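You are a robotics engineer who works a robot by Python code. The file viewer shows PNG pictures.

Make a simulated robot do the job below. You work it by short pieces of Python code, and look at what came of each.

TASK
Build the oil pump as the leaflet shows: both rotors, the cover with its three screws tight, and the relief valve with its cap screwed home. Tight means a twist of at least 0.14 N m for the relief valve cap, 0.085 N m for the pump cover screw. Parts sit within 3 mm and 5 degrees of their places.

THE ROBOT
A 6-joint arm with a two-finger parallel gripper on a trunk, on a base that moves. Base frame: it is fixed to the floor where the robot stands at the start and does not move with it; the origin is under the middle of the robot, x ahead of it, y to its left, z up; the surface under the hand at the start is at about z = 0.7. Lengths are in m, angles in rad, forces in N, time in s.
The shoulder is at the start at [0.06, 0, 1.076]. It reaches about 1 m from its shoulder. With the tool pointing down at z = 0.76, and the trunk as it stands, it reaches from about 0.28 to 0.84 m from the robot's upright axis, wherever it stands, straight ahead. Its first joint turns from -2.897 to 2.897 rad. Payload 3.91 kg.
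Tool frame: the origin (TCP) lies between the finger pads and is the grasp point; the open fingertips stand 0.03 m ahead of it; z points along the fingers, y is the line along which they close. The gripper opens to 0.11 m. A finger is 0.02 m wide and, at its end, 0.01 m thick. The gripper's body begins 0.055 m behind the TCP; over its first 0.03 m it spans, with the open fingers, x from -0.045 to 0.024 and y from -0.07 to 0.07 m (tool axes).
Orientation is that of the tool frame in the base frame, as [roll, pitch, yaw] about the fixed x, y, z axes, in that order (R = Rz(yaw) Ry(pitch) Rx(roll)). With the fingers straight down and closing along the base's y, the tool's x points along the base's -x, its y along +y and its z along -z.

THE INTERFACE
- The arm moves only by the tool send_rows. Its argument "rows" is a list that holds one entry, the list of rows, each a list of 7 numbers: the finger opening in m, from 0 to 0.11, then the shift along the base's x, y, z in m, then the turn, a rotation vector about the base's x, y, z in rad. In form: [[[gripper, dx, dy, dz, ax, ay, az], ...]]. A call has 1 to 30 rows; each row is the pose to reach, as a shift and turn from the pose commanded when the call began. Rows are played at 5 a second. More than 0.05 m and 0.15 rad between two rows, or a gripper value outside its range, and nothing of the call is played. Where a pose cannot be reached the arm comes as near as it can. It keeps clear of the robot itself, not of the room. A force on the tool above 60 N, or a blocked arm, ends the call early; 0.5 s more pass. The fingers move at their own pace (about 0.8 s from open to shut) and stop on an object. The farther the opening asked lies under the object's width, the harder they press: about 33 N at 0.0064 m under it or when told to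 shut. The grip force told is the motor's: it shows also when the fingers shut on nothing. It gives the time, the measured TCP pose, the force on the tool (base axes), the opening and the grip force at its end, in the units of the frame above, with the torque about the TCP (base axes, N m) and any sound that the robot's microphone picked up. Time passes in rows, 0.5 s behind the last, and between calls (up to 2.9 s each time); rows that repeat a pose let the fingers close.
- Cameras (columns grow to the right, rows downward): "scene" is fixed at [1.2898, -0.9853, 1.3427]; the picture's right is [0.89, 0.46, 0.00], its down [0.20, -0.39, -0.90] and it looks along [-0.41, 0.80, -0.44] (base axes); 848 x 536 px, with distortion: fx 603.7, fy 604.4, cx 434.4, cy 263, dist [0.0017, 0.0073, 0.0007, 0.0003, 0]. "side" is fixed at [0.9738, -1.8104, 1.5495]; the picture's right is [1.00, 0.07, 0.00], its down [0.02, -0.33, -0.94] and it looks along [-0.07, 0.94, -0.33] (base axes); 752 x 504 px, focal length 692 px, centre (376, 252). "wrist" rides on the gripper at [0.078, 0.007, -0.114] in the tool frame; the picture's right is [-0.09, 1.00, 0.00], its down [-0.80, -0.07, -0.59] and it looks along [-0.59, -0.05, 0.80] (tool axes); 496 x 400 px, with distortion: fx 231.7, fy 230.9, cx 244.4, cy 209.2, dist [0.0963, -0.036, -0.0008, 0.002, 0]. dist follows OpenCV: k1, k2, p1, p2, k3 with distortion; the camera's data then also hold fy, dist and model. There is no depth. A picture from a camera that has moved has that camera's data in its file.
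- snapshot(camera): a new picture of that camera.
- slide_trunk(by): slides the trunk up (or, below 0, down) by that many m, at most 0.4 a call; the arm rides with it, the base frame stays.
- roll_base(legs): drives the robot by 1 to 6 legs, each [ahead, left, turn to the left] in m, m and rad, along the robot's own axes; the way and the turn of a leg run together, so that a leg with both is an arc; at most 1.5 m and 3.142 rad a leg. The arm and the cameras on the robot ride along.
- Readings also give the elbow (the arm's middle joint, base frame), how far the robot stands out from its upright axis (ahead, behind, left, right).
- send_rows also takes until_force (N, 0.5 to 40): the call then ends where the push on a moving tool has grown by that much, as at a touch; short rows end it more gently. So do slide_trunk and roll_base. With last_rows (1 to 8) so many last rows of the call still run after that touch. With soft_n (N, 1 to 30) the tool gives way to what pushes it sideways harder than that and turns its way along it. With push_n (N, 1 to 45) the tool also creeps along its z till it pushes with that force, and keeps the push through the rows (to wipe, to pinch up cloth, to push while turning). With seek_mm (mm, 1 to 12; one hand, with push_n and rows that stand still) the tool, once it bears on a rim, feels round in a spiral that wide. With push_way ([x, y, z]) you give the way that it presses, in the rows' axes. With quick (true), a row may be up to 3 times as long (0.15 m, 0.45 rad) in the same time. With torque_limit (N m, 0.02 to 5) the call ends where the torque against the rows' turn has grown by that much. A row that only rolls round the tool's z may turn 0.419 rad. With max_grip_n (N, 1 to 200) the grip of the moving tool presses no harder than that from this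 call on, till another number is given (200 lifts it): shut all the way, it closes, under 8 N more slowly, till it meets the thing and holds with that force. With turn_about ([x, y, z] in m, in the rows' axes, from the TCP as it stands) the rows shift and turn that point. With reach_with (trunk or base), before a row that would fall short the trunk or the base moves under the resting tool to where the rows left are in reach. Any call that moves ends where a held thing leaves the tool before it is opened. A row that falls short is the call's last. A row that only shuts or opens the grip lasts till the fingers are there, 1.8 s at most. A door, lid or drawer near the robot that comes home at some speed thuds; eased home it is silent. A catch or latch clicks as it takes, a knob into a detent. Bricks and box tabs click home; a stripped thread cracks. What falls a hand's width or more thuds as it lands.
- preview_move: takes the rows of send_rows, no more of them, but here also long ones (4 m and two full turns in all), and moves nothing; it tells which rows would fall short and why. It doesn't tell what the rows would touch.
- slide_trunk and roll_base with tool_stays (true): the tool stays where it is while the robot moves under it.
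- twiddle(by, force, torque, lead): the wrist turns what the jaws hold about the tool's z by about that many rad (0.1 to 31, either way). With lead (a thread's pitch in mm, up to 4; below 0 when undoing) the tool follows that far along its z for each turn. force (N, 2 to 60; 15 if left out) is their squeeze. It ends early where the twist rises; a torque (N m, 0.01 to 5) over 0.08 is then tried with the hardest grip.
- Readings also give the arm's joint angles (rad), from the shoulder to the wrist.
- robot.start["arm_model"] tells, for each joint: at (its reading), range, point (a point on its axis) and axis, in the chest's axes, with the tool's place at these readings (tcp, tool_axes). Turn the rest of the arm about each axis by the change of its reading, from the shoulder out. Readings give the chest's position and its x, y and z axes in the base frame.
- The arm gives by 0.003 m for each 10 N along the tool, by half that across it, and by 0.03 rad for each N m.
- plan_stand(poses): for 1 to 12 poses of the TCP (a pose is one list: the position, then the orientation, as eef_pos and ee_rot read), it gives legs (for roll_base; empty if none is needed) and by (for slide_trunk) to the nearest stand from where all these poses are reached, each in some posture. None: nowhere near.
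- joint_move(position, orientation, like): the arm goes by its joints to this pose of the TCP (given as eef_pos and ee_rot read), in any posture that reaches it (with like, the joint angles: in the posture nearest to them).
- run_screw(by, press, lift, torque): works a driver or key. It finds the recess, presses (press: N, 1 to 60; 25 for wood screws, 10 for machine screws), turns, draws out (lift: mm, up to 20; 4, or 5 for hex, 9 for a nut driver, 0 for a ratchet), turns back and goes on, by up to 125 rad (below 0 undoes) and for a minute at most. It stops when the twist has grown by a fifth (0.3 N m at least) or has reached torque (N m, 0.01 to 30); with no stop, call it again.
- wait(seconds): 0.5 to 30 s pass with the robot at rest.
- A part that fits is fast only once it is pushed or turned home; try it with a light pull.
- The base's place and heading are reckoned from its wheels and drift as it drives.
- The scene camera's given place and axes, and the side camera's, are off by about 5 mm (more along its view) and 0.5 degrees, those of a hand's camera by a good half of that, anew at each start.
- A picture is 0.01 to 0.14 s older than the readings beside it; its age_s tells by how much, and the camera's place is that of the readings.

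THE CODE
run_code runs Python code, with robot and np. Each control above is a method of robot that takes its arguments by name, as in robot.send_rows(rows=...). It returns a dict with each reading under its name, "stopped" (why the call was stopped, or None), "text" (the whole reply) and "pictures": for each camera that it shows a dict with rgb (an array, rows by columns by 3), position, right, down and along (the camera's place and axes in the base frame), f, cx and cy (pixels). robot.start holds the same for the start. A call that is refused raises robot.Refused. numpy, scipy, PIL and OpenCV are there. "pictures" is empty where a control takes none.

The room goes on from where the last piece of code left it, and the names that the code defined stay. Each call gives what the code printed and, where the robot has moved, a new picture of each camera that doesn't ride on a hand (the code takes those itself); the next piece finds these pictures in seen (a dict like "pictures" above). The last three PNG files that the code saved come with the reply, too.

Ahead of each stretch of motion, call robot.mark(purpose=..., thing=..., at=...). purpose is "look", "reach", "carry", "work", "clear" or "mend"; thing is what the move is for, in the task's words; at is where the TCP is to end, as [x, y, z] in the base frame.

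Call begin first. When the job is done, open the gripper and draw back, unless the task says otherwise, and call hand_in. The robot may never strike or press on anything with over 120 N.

Request:
begin()

```text
The code runs in /workdir/runs/start0.
time: 0.0
eef_pos: [0.4061, 0.2863, 1.1468]
ee_rot: [-3.14, 0.001, -3.14]
ft_force: [-0.1, 0.4, 0.0]
torque: [0.02, 0.01, 0.02]
grip_width: 0.1101
grip_force: 0.0
joint angles: [-0.836, 0.37, 0.0, 1.466, 0.0, 1.306, 0.836]
elbow: [0.1314, 0.0799, 1.4928]
trunk travel left (down, up): [-0.491, 0.049]
robot x, y, heading: [0.003, 0.0001, 0.001]
stands out: [0.457, 0.28, 0.383, 0.28]
chest position: [0.0025, 0.0017, 1.0756]
chest axes: [[1.0, 0.0, -0.0004], [0.0, 1.0, -0.0009], [0.0004, 0.0009, 1.0]]
at 0 s; pictures: scene, side
```

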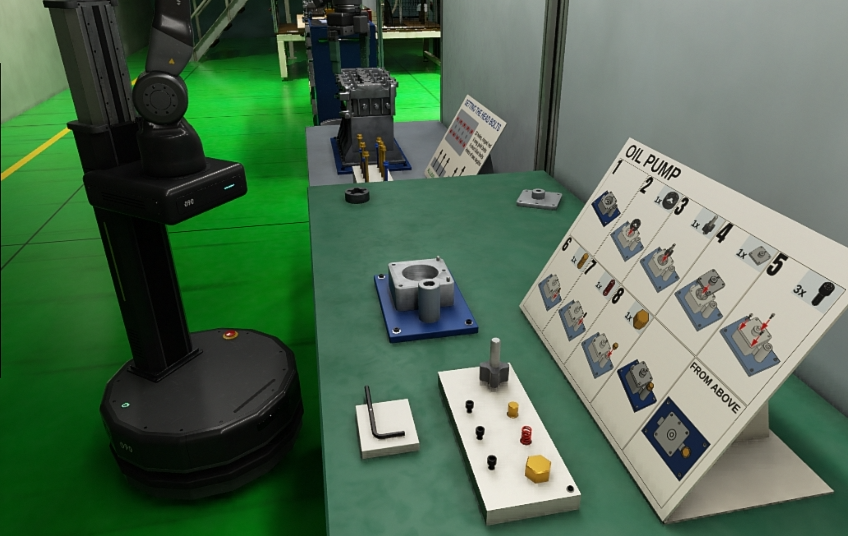

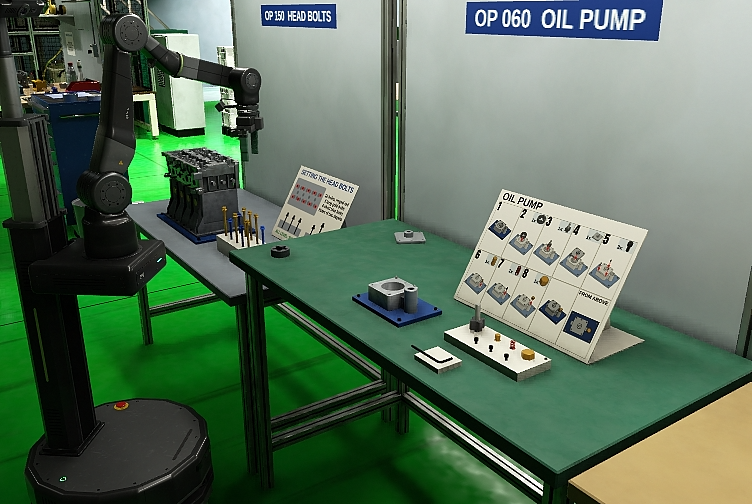

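```python
import numpy as np, cv2, os
from PIL import Image
print(robot.start.keys())
print(robot.start['text'])
print(robot.start['arm_model'])
for k,v in robot.start['pictures'].items():
    print(k,{a:(b if a!='rgb' else b.shape) for a,b in v.items()})
def crop(img,box,s,name):
    im=Image.fromarray(img).crop(box)
    im=im.resize((int(im.width*s),int(im.height*s)),Image.LANCZOS)
    im.save(name)
sc=robot.start['pictures']['scene']; sd=robot.start['pictures']['side']
crop(sc['rgb'],(510,120,848,536),3.2,'leaf.png')
crop(sc['rgb'],(330,230,600,536),4,'parts.png')
w=robot.snapshot(camera='wrist')
print(w['text'])
Image.fromarray(w['pictures']['wrist']['rgb']).resize((992,800),Image.LANCZOS).save('w.png')
print({a:(b if a!='rgb' else b.shape) for a,b in w['pictures']['wrist'].items()})
```

```text
dict_keys(['stopped', 'text', 'time', 'eef_pos', 'ee_rot', 'ft_force', 'torque', 'grip_width', 'grip_force', 'joint angles', 'elbow', 'trunk travel left (down, up)', 'robot x, y, heading', 'stands out', 'chest position', 'chest axes', 'pictures', 'arm_model'])
time: 0.0
eef_pos: [0.4061, 0.2863, 1.1468]
ee_rot: [-3.14, 0.001, -3.14]
ft_force: [-0.1, 0.4, 0.0]
torque: [0.02, 0.01, 0.02]
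grip_width: 0.1101
grip_force: 0.0
joint angles: [-0.836, 0.37, 0.0, 1.466, 0.0, 1.306, 0.836]
elbow: [0.1314, 0.0799, 1.4928]
trunk travel left (down, up): [-0.491, 0.049]
robot x, y, heading: [0.003, 0.0001, 0.001]
stands out: [0.457, 0.28, 0.383, 0.28]
chest position: [0.0025, 0.0017, 1.0756]
chest axes: [[1.0, 0.0, -0.0004], [0.0, 1.0, -0.0009], [0.0004, 0.0009, 1.0]]
{'at': [-0.83549, 0.36984, 0.0, 1.46555, -0.00017, 1.3062, 0.83549], 'range': [[-2.86234, 2.86234], [-1.46608, 2.05949], [0.0, 0.0], [0.03491, 2.6529], [-2.86234, 2.86234], [-2.00713, 2.00713], [-3.00197, 3.00197]], 'point': [[0.0596, -0.0008, -0.1799], [0.0595, -0.001, 0.0001], [0.0908, 0.0335, 0.1205], [0.1323, 0.0793, 0.4192], [0.1982, 0.1522, 0.3409], [0.405, 0.2838, 0.2771], [0.405, 0.2838, 0.2071]], 'axis': [[0.0004, 0.0009, -1.0], [-0.7416, 0.6708, 0.0003], [0.0, 0.0, 0.0], [-0.7416, 0.6708, 0.0003], [0.6476, 0.716, -0.2606], [-0.7416, 0.6708, 0.0002], [0.0005, 0.0009, -1.0]], 'slides': [False, False, False, False, False, False, False], 'tcp': [0.4051, 0.284, 0.0721], 'tool_axes': [[-1.0, -0.0001, -0.0005], [-0.0001, 1.0, 0.0009], [0.0005, 0.0009, -1.0]]}
scene {'position': array([ 1.2898, -0.9853,  1.3427]), 'right': array([0.8888, 0.4583, 0.    ]), 'down': array([ 0.202 , -0.3917, -0.8976]), 'along': array([-0.4114,  0.7978, -0.4407]), 'f': 603.7, 'cx': 434.4, 'cy': 263.0, 'fy': 604.4, 'dist': array([0.0017, 0.0073, 0.0007, 0.0003, 0.    ]), 'model': 'radial', 'age_s': 0.026, 'rgb': (536, 848, 3)}
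wrist {'position': array([0.3285, 0.2928, 1.2613]), 'right': array([ 0.0877,  0.9961, -0.001 ]), 'down': array([ 0.8011, -0.07  ,  0.5945]), 'along': array([ 0.5921, -0.053 , -0.8041]), 'f': 231.7, 'cx': 244.4, 'cy': 209.2, 'fy': 230.9, 'dist': array([ 0.0963, -0.036 , -0.0008,  0.002 ,  0.    ]), 'model': 'radial', 'age_s': 0.036, 'rgb': (400, 496, 3)}
side {'position': array([ 0.9738, -1.8104,  1.5495]), 'right': array([0.9972, 0.0747, 0.    ]), 'down': array([ 0.0244, -0.3263, -0.945 ]), 'along': array([-0.0706,  0.9423, -0.3272]), 'f': 692.4, 'cx': 376.0, 'cy': 252.0, 'age_s': 0.046, 'rgb': (504, 752, 3)}
taken
{'position': array([0.3285, 0.2928, 1.2613]), 'right': array([ 0.0877,  0.9961, -0.001 ]), 'down': array([ 0.8011, -0.07  ,  0.5945]), 'along': array([ 0.5921, -0.053 , -0.8041]), 'f': 231.7, 'cx': 244.4, 'cy': 209.2, 'fy': 230.9, 'dist': array([ 0.0963, -0.036 , -0.0008,  0.002 ,  0.    ]), 'model': 'radial', 'age_s': 0.036, 'rgb': (400, 496, 3)}
at 0 s; pictures: leaf.png, parts.png, w.png
```

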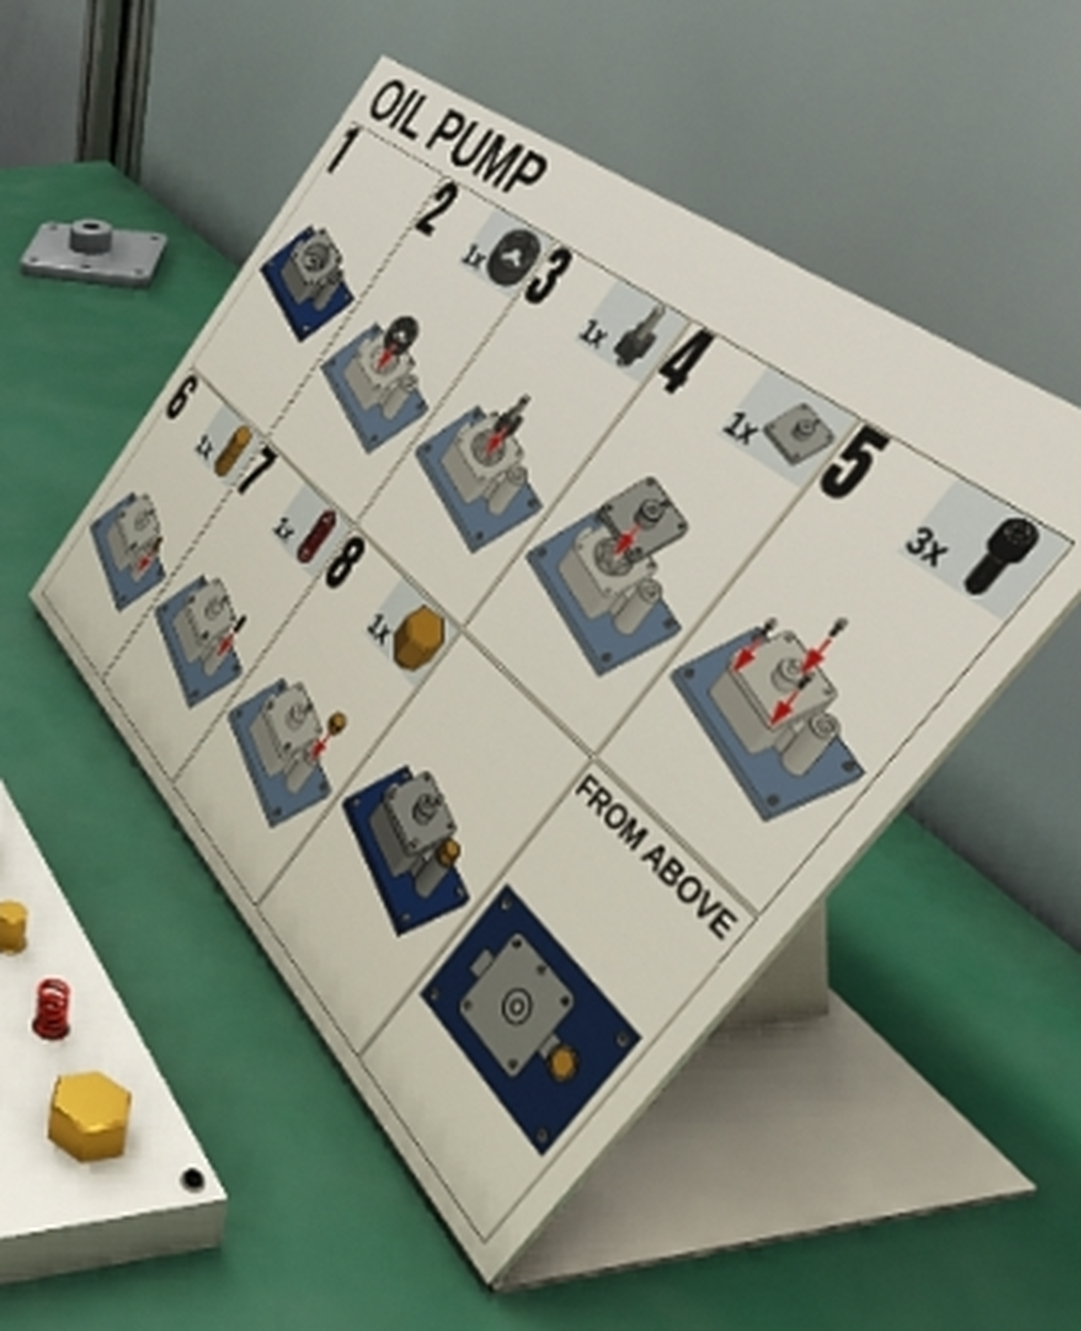

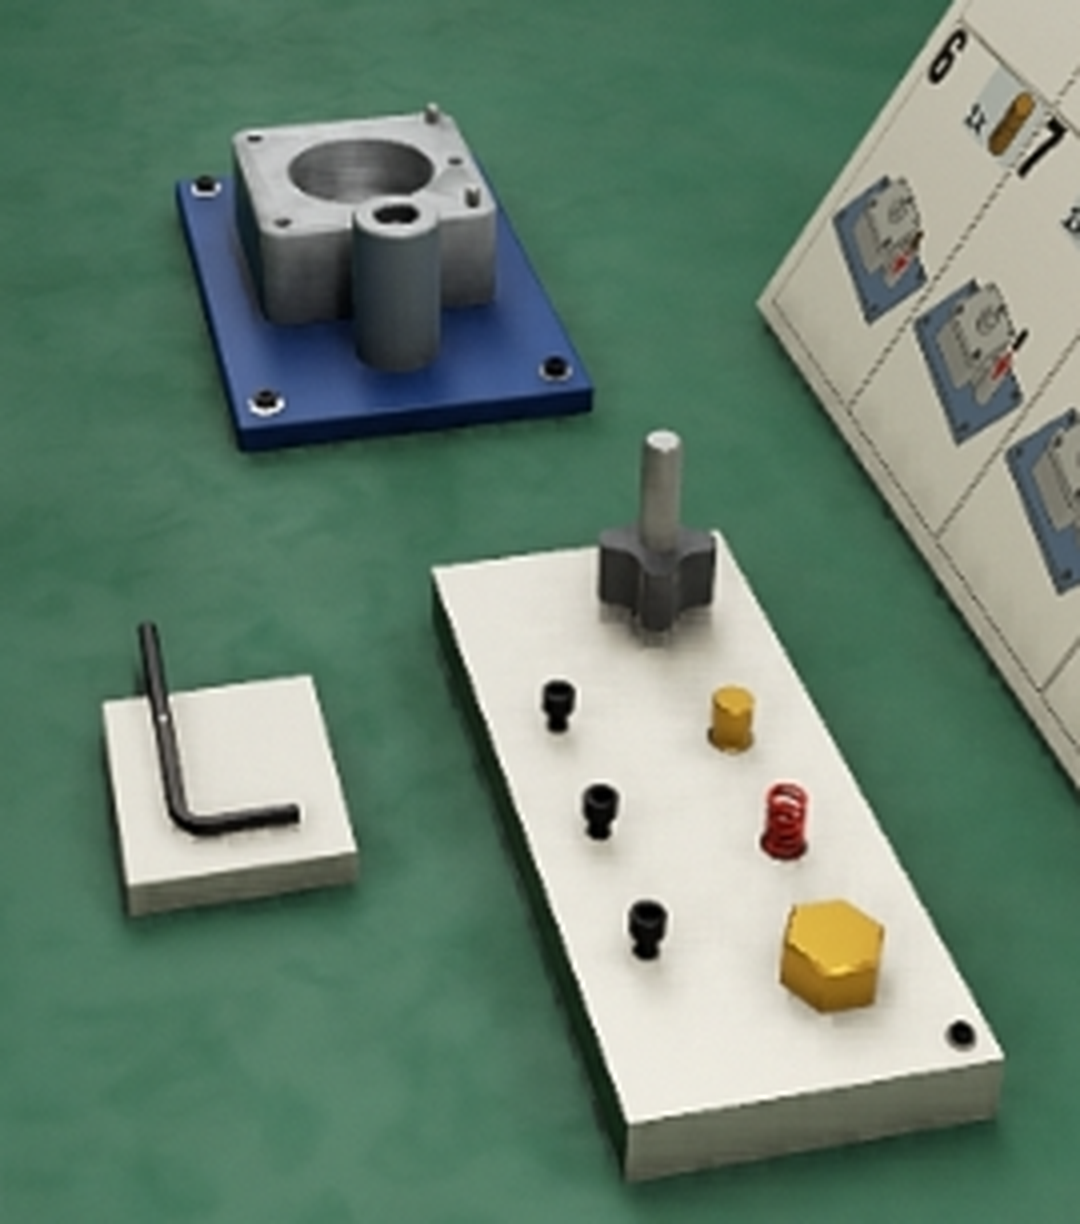

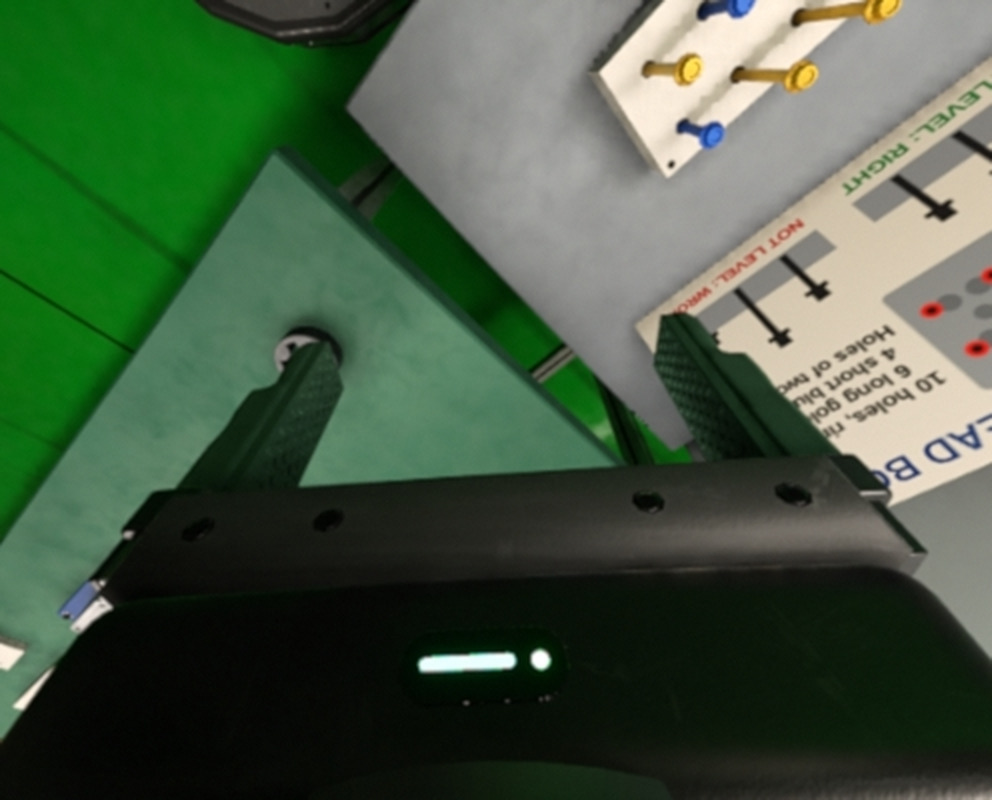

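```python
from scipy.spatial.transform import Rotation as Rot
from scipy.optimize import least_squares
from PIL import ImageDraw
np.set_printoptions(precision=4,suppress=True,linewidth=150)
def camK(c):
    return np.array([[c['f'],0,c['cx']],[0,c.get('fy',c['f']),c['cy']],[0,0,1.]]), np.array(c.get('dist',np.zeros(5)),float)
def camR(c):
    R=np.array([c['right'],c['down'],c['along']],float)
    U,S,V=np.linalg.svd(R); return U@V
def ray(c,uv):
    K,D=camK(c)
    p=cv2.undistortPoints(np.array(uv,float).reshape(-1,1,2),K,D).reshape(-1,2)
    d=np.c_[p,np.ones(len(p))]@camR(c)
    d/=np.linalg.norm(d,axis=1)[:,None]
    return d[0] if np.ndim(uv)==1 else d
def proj(c,P):
    K,D=camK(c)
    X=(np.array(P,float).reshape(-1,3)-c['position'])@camR(c).T
    uv,_=cv2.projectPoints(X,np.zeros(3),np.zeros(3),K,D)
    uv=uv.reshape(-1,2)
    return uv[0] if np.ndim(P)==1 else uv
def onz(c,uv,z):
    d=ray(c,uv); o=np.array(c['position'])
    if d.ndim==1: return o+d*(z-o[2])/d[2]
    return o+d*((z-o[2])/d[:,2])[:,None]
def tri(*obs):
    A=np.zeros((3,3));b=np.zeros(3)
    for c,uv in obs:
        d=ray(c,uv);M=np.eye(3)-np.outer(d,d);A+=M;b+=M@c['position']
    P=np.linalg.solve(A,b)
    return P,[np.round(proj(c,P)-np.array(uv),2) for c,uv in obs]
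def gcrop(img,box,s,name=None,step=10,pts=None,gamma=1.0,polys=None):
    x0,y0,x1,y1=box
    a=img
    if gamma!=1.0: a=(255*(np.asarray(img)/255.)**gamma)
    a=np.clip(a,0,255).astype(np.uint8)
    im=Image.fromarray(a).crop(box).resize((int((x1-x0)*s),int((y1-y0)*s)),Image.BICUBIC)
    d=ImageDraw.Draw(im)
    for x in range((x0//step+1)*step,x1,step):
        X=(x-x0+.5)*s; d.line([(X,0),(X,8)],fill=(255,255,0)); d.line([(X,im.height-8),(X,im.height)],fill=(255,255,0)); d.text((X+2,8),str(x),fill=(255,255,0))
    for y in range((y0//step+1)*step,y1,step):
        Y=(y-y0+.5)*s; d.line([(0,Y),(8,Y)],fill=(255,255,0)); d.line([(im.width-8,Y),(im.width,Y)],fill=(255,255,0)); d.text((10,Y-5),str(y),fill=(255,255,0))
    if pts is not None:
        for p in np.reshape(pts,(-1,2)):
            X=(p[0]-x0+.5)*s;Y=(p[1]-y0+.5)*s
            d.line([(X-4,Y),(X+4,Y)],fill=(255,0,255));d.line([(X,Y-4),(X,Y+4)],fill=(255,0,255))
    if polys is not None:
        for pl in polys:
            d.line([((p[0]-x0+.5)*s,(p[1]-y0+.5)*s) for p in pl],fill=(255,0,255),width=1)
    if name: im.save(name)
    return im
def avgsnap(cam,n=6):
    ps=[robot.snapshot(camera=cam)['pictures'][cam] for _ in range(n)]
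    c=dict(ps[-1]); c['rgb']=np.mean([p['rgb'].astype(np.float32) for p in ps],0)
    return c
a=robot.snapshot(camera='scene'); b=robot.snapshot(camera='scene')
print(a.keys(), np.abs(a['pictures']['scene']['rgb'].astype(int)-b['pictures']['scene']['rgb']).mean())
gcrop(sd['rgb'],(340,265,560,385),6,'a.png')
gcrop(sd['rgb'],(220,210,440,275),6,'b.png')
gcrop(sc['rgb'],(300,160,580,220),5,'c.png')
```

```text
dict_keys(['stopped', 'text', 'taken', 'pictures']) 0.7965222531211865
at 0 s; pictures: a.png, b.png, c.png
```

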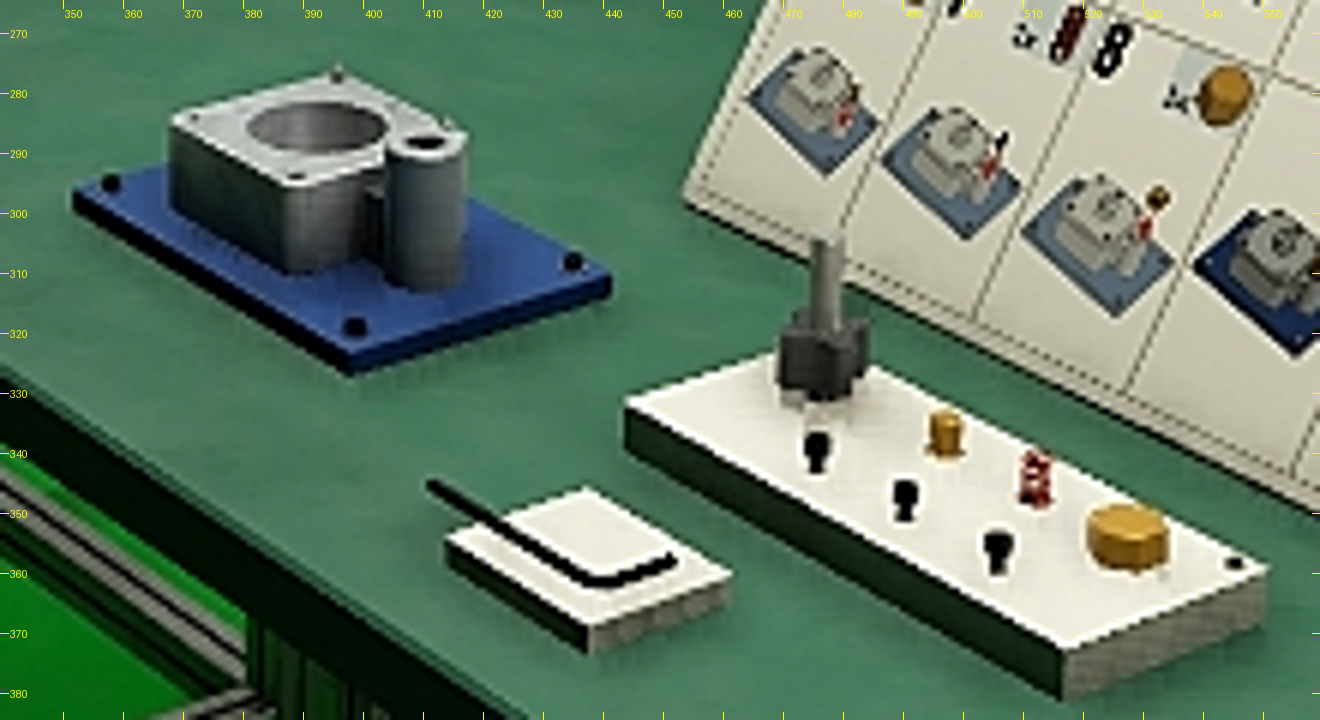

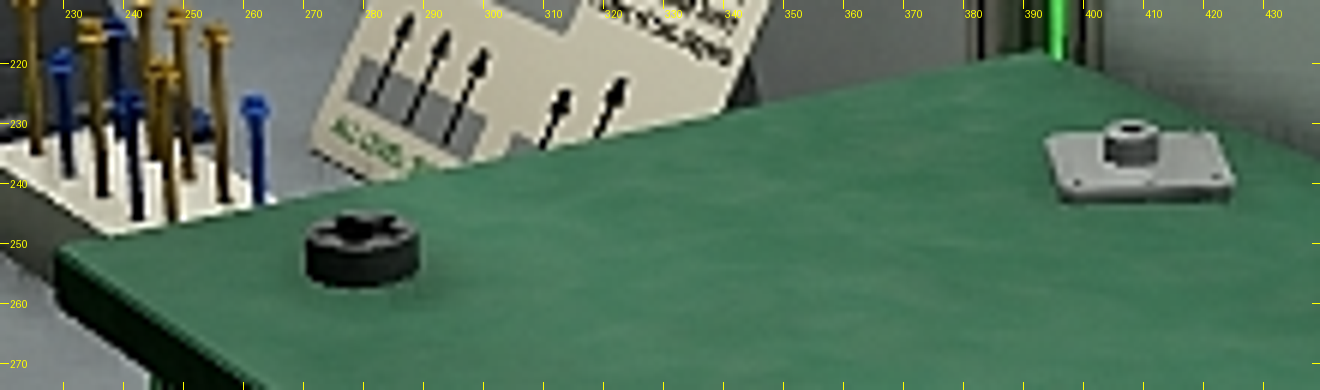

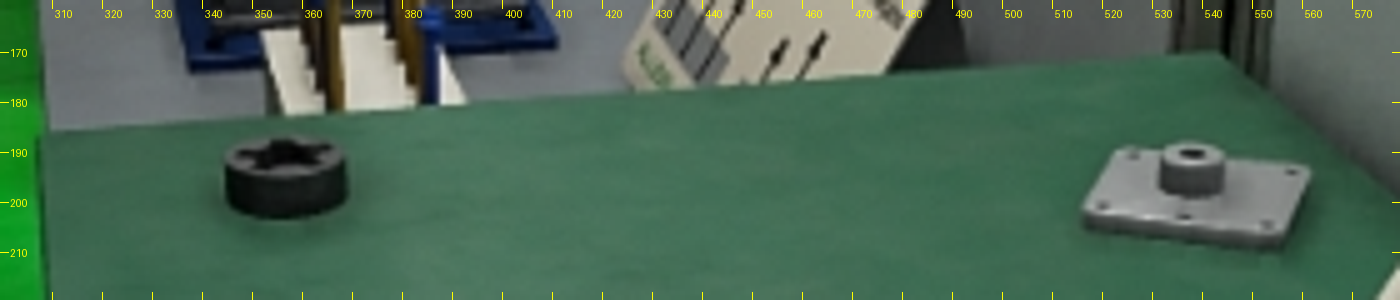

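```python
SC0=avgsnap('scene',8); SD0=avgsnap('side',8); W0=avgsnap('wrist',8)
def p4(x,y): return (330+x/4-.5,230+y/4-.5)
def pa(x,y): return (340+x/6-.5,265+y/6-.5)
def pb(x,y): return (220+x/6-.5,210+y/6-.5)
def pc(x,y): return (300+x/5-.5,160+y/5-.5)
F={'bore':(p4(361,171),pa(317,126)),'valve':(p4(396,213),pa(425,142)),
'h1':(p4(254,138),pa(194,118)),'h2':(p4(282,222),pa(297,176)),
'dow1':(p4(432,106),pa(338,68)),
'plFL':(p4(177,184),pa(72,190)),'plFR':(p4(239,430),pa(350,355)),'plBR':(p4(593,388),pa(611,273)),
'shaft':(p4(662,440),pa(827,238)),'s1':(p4(558,690),pa(817,437)),'s2':(p4(600,795),pa(905,485)),'s3':(p4(648,912),pa(998,537)),
'pl':(p4(733,698),pa(946,415)),'cap':(p4(833,935),pa(1128,520)),
'trFL':(p4(432,570),pa(624,402)),'trFR':(p4(626,1122),pa(1062,649)),'trBR':(p4(1003,1055),pa(1268,568)),'trFRb':(p4(627,1180),pa(1061,700)),
'keytip':(p4(147,628),pa(428,484)),'keyshort':(p4(299,813),pa(676,560)),
'kbFR':(p4(127,886),pa(589,627)),'kbBR':(p4(357,851),pa(732,574)),'kbFL':(p4(103,703),pa(445,538)),'kbBL':(p4(311,676),pa(586,487)),
'outer':(pc(286,156),pb(362,230)),'coverboss':(pc(1192,153),pb(1132,129)),
'tblFL':(pc(42,131),pb(57,246)),'tblBL':(pc(1220,53),pb(1045,53)),
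'leafL':(p4(757,305),pa(683,197)),'leafR':((664,520),(586,363)),'leafTL':((630,138),(502,189)),}
P={}
for k,(u,v) in F.items():
    P[k],e=tri((sc,u),(sd,v)); print(k,P[k],e)
print(np.degrees(np.arctan2(*(P['trBR']-P['trFR'])[[1,0]])),np.degrees(np.arctan2(*(P['trFL']-P['trFR'])[[1,0]])),np.degrees(np.arctan2(*(P['plFL']-P['plFR'])[[1,0]])),np.degrees(np.arctan2(*(P['tblBL']-P['tblFL'])[[1,0]])))
print(onz(sc,(329,535),P['tblFL'][2]), onz(sd,(557,472),P['tblFL'][2]))
gcrop(SC0['rgb'],(365,245,490,350),10,'a.png')
gcrop(SD0['rgb'],(450,180,655,370),6,'b.png')
```

```text
bore [ 0.8984 -0.2749  0.9309] [array([-0.14, -1.09]), array([0.2 , 0.66])]
valve [ 0.9423 -0.3296  0.9486] [array([-0.07, -0.49]), array([0.09, 0.28])]
h1 [ 0.8488 -0.27    0.9312] [array([-0.1 , -0.92]), array([0.16, 0.57])]
h2 [ 0.893  -0.3245  0.9307] [array([-0.08, -0.59]), array([0.11, 0.35])]
dow1 [ 0.9042 -0.2271  0.9382] [array([-0.06, -0.59]), array([0.1 , 0.36])]
plFL [ 0.7968 -0.247   0.8886] [array([-0.12, -0.99]), array([0.19, 0.64])]
plFR [ 0.917  -0.3966  0.8898] [array([-0.01, -0.04]), array([0.01, 0.02])]
plBR [ 1.0152 -0.3211  0.8929] [array([-0.04, -0.17]), array([0.04, 0.09])]
shaft [ 1.0872 -0.4424  0.9632] [array([0.13, 0.51]), array([-0.13, -0.25])]
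s1 [ 1.0823 -0.4994  0.9133] [array([0.31, 0.91]), array([-0.27, -0.42])]
s2 [ 1.1095 -0.5327  0.913 ] [array([0.51, 1.34]), array([-0.43, -0.58])]
s3 [ 1.1367 -0.5652  0.912 ] [array([0.96, 2.23]), array([-0.74, -0.89])]
pl [ 1.1275 -0.4842  0.9162] [array([0.43, 1.13]), array([-0.36, -0.5 ])]
cap [ 1.1801 -0.5544  0.9144] [array([1.22, 2.45]), array([-0.86, -0.93])]
trFL [ 1.0176 -0.449   0.8995] [array([0.06, 0.22]), array([-0.06, -0.11])]
trFR [ 1.1525 -0.6147  0.8983] [array([1.23, 2.58]), array([-0.9 , -0.93])]
trBR [ 1.2249 -0.5608  0.9023] [array([2.04, 3.41]), array([-1.31, -1.17])]
trFRb [ 1.1534 -0.6142  0.8797] [array([1.29, 2.62]), array([-0.95, -0.93])]
keytip [ 0.949  -0.5029  0.8909] [array([-0.03, -0.11]), array([0.03, 0.06])]
keyshort [ 1.0326 -0.556   0.8939] [array([0.41, 1.31]), array([-0.4, -0.6])]
kbFR [ 1.0034 -0.5953  0.8888] [array([0.38, 1.25]), array([-0.38, -0.57])]
kbBR [ 1.0514 -0.558   0.8904] [array([0.42, 1.24]), array([-0.39, -0.56])]
kbFL [ 0.9554 -0.5356  0.8879] [array([0.15, 0.58]), array([-0.16, -0.29])]
kbBL [ 1.0038 -0.4998  0.8905] [array([0.04, 0.13]), array([-0.04, -0.07])]
outer [0.5535 0.0667 0.8999] [array([-0.03, -1.48]), array([0.16, 1.11])]
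coverboss [0.9212 0.2152 0.9137] [array([ 0.02, -1.37]), array([0.13, 0.95])]
tblFL [0.3935 0.0959 0.8776] [array([-0.04, -1.37]), array([0.15, 1.08])]
tblBL [0.866  0.4293 0.8905] [array([ 0.06, -1.14]), array([0.07, 0.83])]
leafL [ 1.0455 -0.2387  0.8915] [array([-0.  , -0.01]), array([0.  , 0.01])]
leafR [ 1.299  -0.5391  0.8849] [array([2.74, 3.43]), array([-1.52, -1.02])]
leafTL [ 1.1564 -0.1556  1.1406] [array([ 0.49, -2.88]), array([-0.03,  1.56])]
36.66135710421853 129.17000155992375 128.8022604847173 35.20221855935597
[ 1.0277 -0.6867  0.8776] [ 1.1857 -0.8914  0.8776]
at 0 s; pictures: a.png, b.png
```

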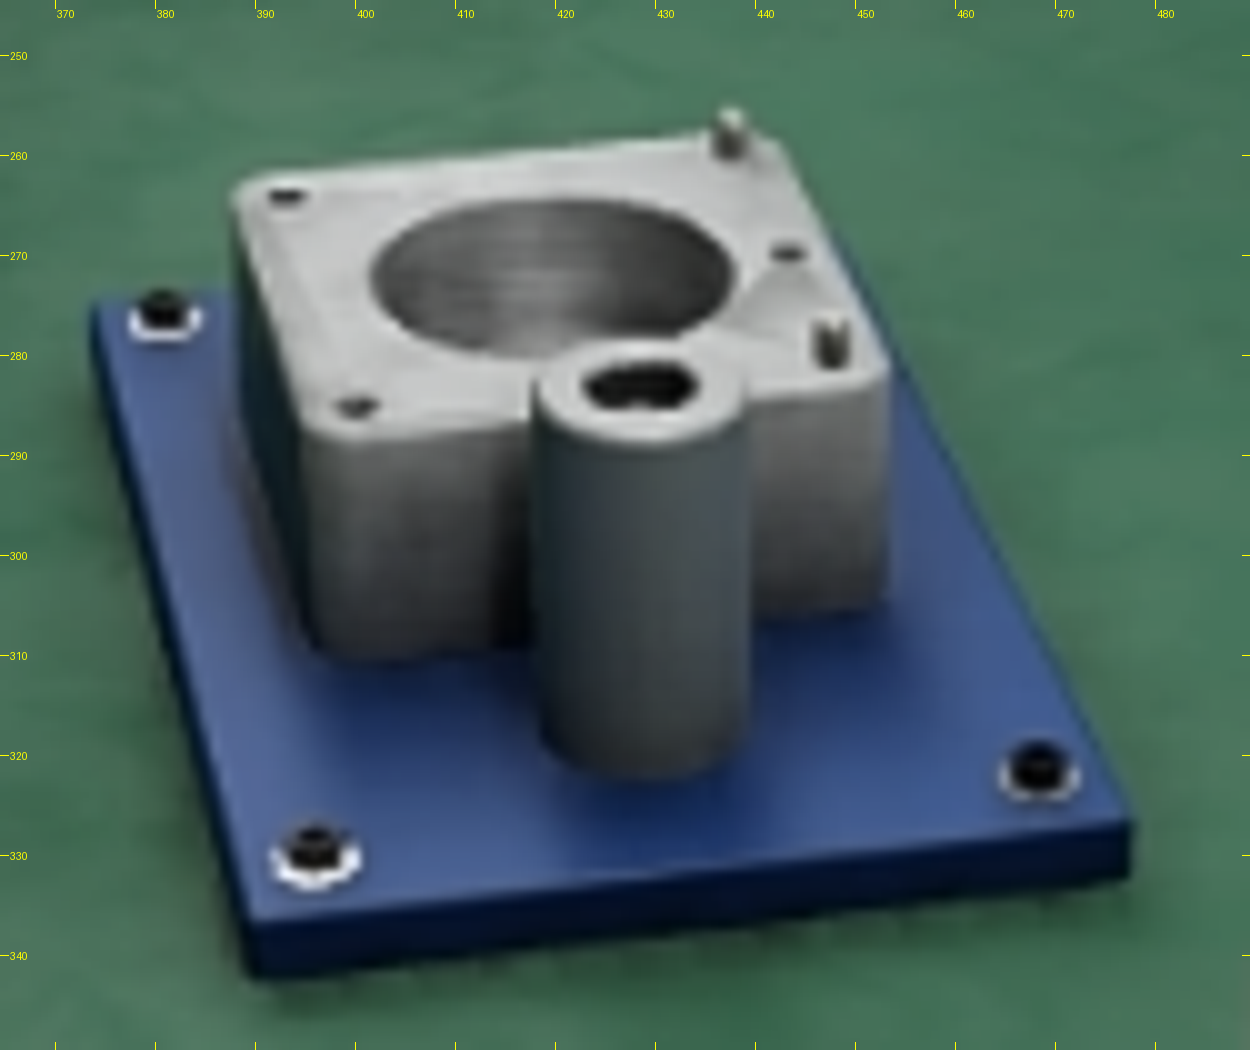

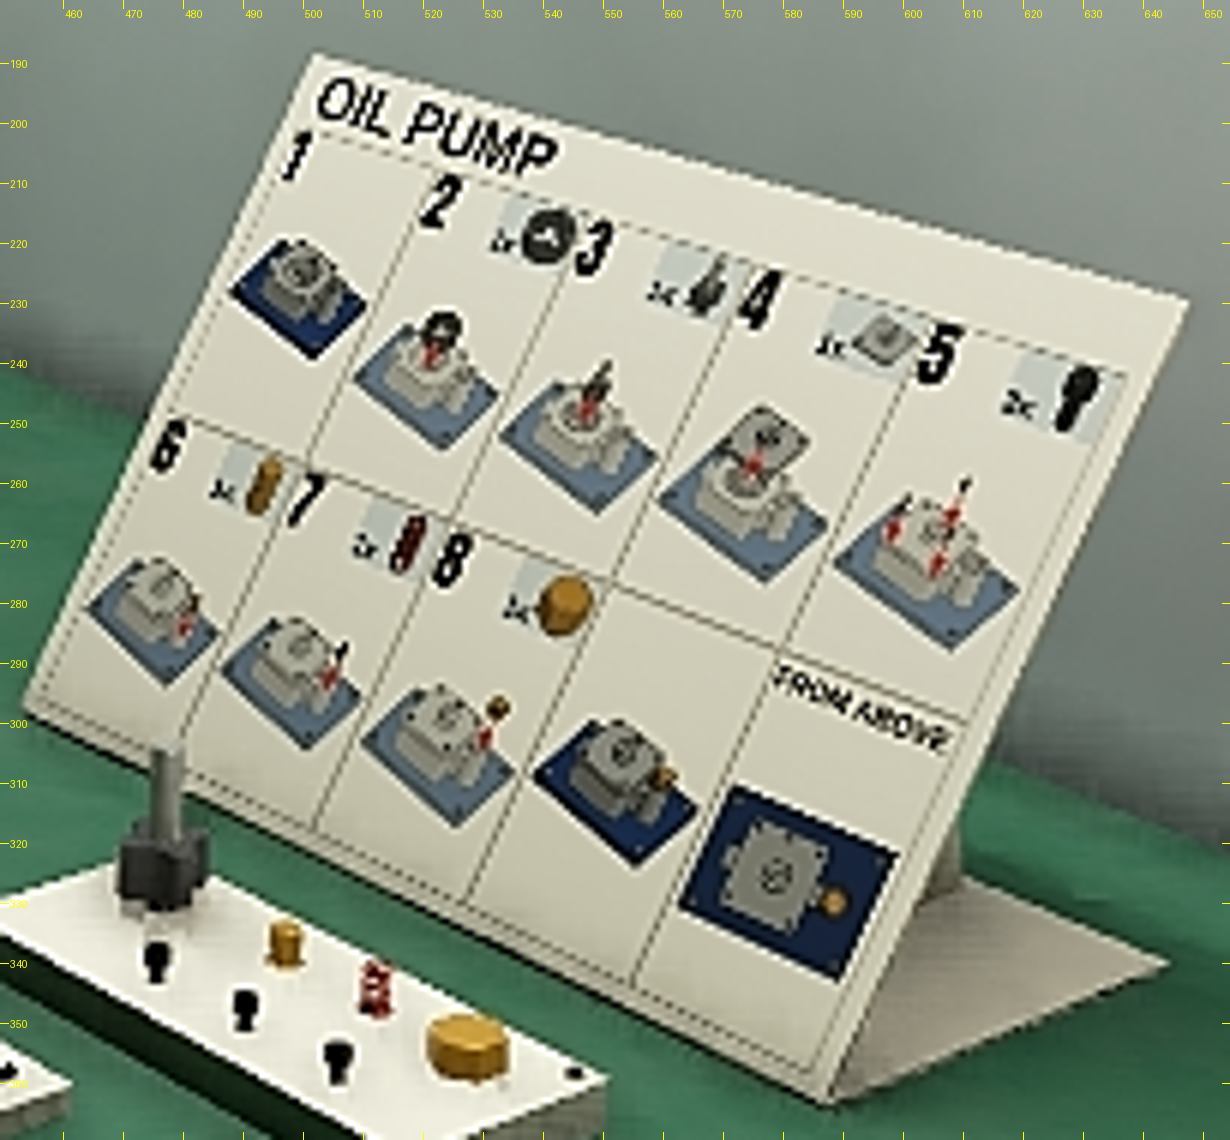

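```python
for n,u,v in [('chestFL',(245,168),(165,247)),('chestFR',(166,199),(137,266)),('engine',(388,70),(234,160)),('leaf2',(468,95),(303,166)),('leaf2b',(506,123),(353,179))]:
    print(n,tri((sc,u),(sd,v)))
TH=np.radians(38.8)
U=np.array([np.cos(TH),np.sin(TH),0]);V=np.array([-np.sin(TH),np.cos(TH),0]);Z=np.array([0,0,1.])
for k in P: print(k,round(P[k]@U,3),round(P[k]@V,3),round(P[k][2],3))
def Rdown(psi):
    # psi: heading the hand camera looks along (0 = base +x)
    return Rot.from_euler('z',psi).as_matrix()@np.diag([-1.,1,-1])
def rpy(R): return Rot.from_matrix(R).as_euler('xyz')
poses=[list(P[k]+[0,0,dz])+list(rpy(Rdown(TH))) for k,dz in [('outer',.02),('coverboss',.02),('coverboss',.08),('bore',.03),('bore',.15),('cap',.02),('cap',.12),('s3',.02)]]
print(robot.plan_stand(poses=[[float(x) for x in p] for p in poses])['text'])
print('floor pts',onz(sd,(262,482),0)@U,onz(sd,(262,482),0)@V)
gcrop(SD0['rgb'],(190,55,300,170),9,'a.png',gamma=0.6)
gcrop(W0['rgb'],(40,120,470,300),3,'b.png',gamma=0.6,step=20)
```

```text
chestFL (array([0.1994, 0.095 , 0.8889]), [array([0.01, 0.6 ]), array([-0.05, -0.49])])
chestFR (array([ 0.2263, -0.1671,  0.9113]), [array([-0.51, -5.81]), array([0.81, 4.62])])
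engine (array([0.2571, 0.6947, 1.0402]), [array([-0.61,  3.63]), array([ 0.29, -2.98])])
leaf2 (array([0.4982, 0.7814, 0.9861]), [array([ 0.26, -1.8 ]), array([-0.06,  1.44])])
leaf2b (array([0.717 , 0.5473, 0.9816]), [array([ 0.54, -6.4 ]), array([0.17, 4.8 ])])
bore 0.528 -0.777 0.931
valve 0.528 -0.847 0.949
h1 0.492 -0.742 0.931
h2 0.493 -0.812 0.931
dow1 0.562 -0.744 0.938
plFL 0.466 -0.692 0.889
plFR 0.466 -0.884 0.89
plBR 0.59 -0.886 0.893
shaft 0.57 -1.026 0.963
s1 0.531 -1.067 0.913
s2 0.531 -1.11 0.913
s3 0.532 -1.153 0.912
pl 0.575 -1.084 0.916
cap 0.572 -1.172 0.914
trFL 0.512 -0.988 0.899
trFR 0.513 -1.201 0.898
trBR 0.603 -1.205 0.902
trFRb 0.514 -1.201 0.88
keytip 0.425 -0.987 0.891
keyshort 0.456 -1.08 0.894
kbFR 0.409 -1.093 0.889
kbBR 0.47 -1.094 0.89
kbFL 0.409 -1.016 0.888
kbBL 0.469 -1.019 0.89
outer 0.473 -0.295 0.9
coverboss 0.853 -0.41 0.914
tblFL 0.367 -0.172 0.878
tblBL 0.944 -0.208 0.89
leafL 0.665 -0.841 0.891
leafR 0.675 -1.234 0.885
leafTL 0.804 -0.846 1.141
legs: [[0.6, -0.3, 0.0]]
by: -0.1
floor pts 0.4419037974494174 -0.1301572446811293
at 0 s; pictures: scene, side, a.png, b.png
```

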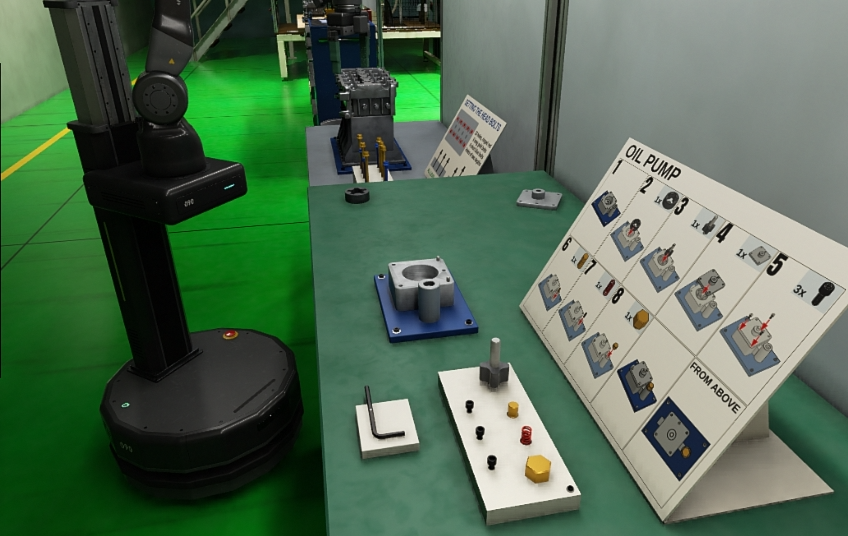

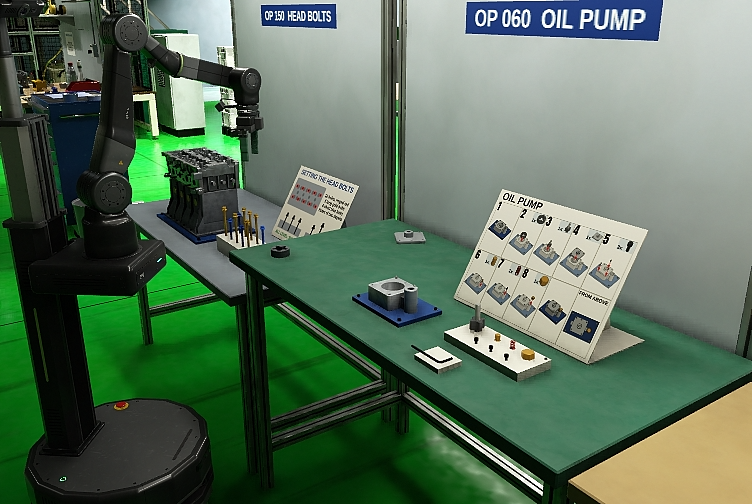

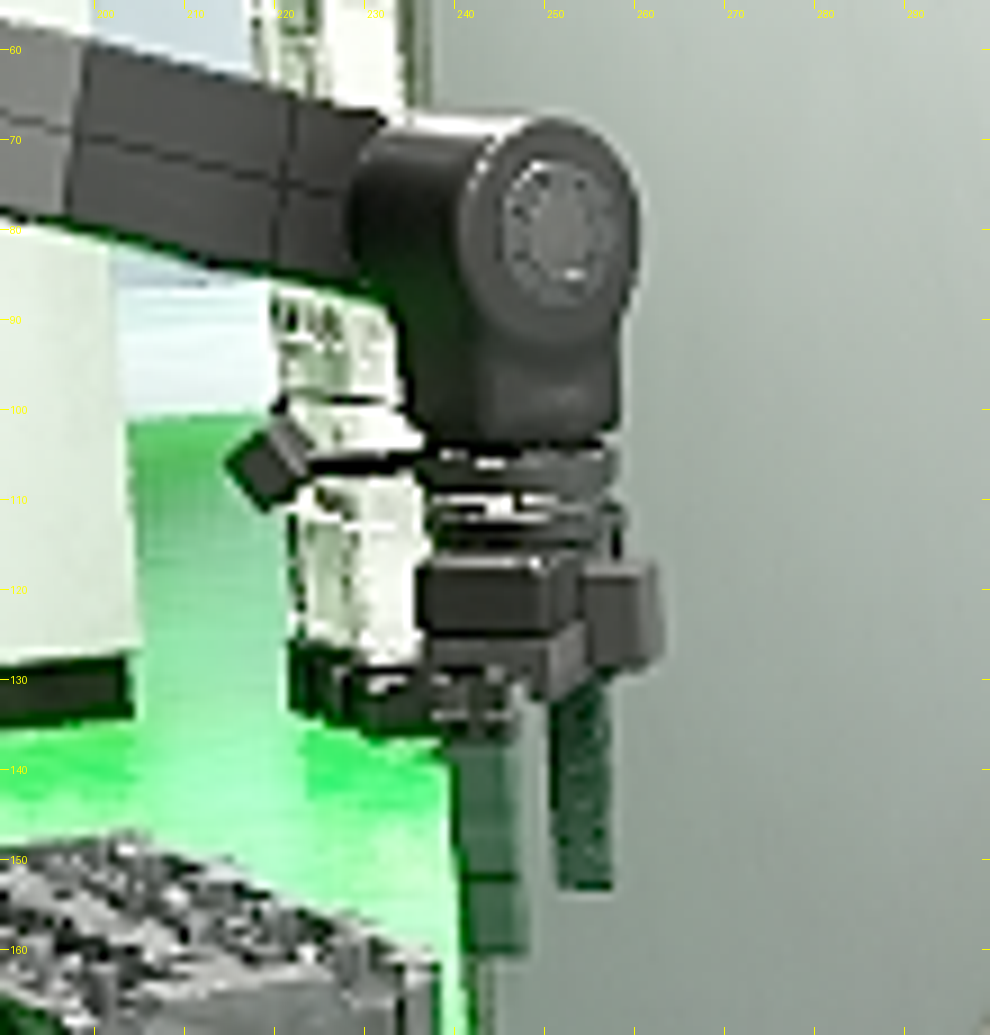

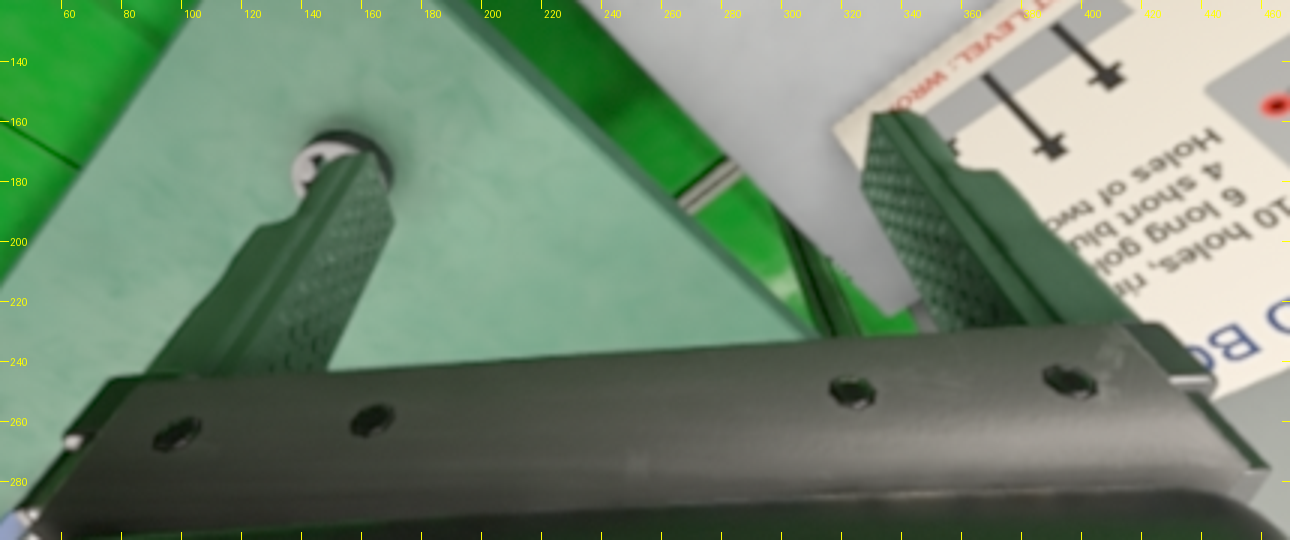

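```python
goal=0.075*U-0.64*V
th=TH
tw=Rot.from_euler('z',-th/2).apply(goal-[0.003,0,0])*(th/2)/np.sin(th/2)
print(goal,tw)
endtcp=goal+Rot.from_euler('z',th).apply([0.403,0.286,1.147])
robot.mark(purpose='reach',thing='outer rotor',at=[float(x) for x in endtcp])
last=robot.roll_base(legs=[[float(tw[0]),float(tw[1]),float(th)]])
print(last['text'])
VIEWS={}
def look(name,n=5):
    v={'st':{k:x for k,x in last.items() if k!='pictures'}}
    for c in ('wrist','scene','side'): v[c]=avgsnap(c,n)
    VIEWS[name]=v
    return v
def show(c,name='w.png',s=2.5,**k):
    h,w=c['rgb'].shape[:2]
    return gcrop(c['rgb'],(0,0,w,min(h,270) if w==496 else h),s,name,step=20,**k)
v=look('v1'); show(v['wrist'])
```

```text
[ 0.4595 -0.4518  0.    ] [ 0.2859 -0.5889  0.    ]
time: 3.7
eef_pos: [0.5937, 0.0215, 1.1458]
ee_rot: [-3.139, -0.002, -2.473]
ft_force: [-0.3, -0.2, -0.6]
torque: [-0.01, -0.01, -0.02]
grip_width: 0.1101
grip_force: 0.1
joint angles: [-0.836, 0.37, 0.0, 1.464, 0.0, 1.307, 0.836]
elbow: [0.5063, -0.3097, 1.4944]
trunk travel left (down, up): [-0.491, 0.049]
robot x, y, heading: [0.4521, -0.452, 0.666]
stands out: [0.457, 0.28, 0.383, 0.28]
chest position: [0.4526, -0.4533, 1.0746]
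chest axes: [[0.785, 0.6195, -0.0003], [-0.6195, 0.785, -0.0012], [-0.0005, 0.0011, 1.0]]
at 4 s; pictures: scene, side, w.png
```

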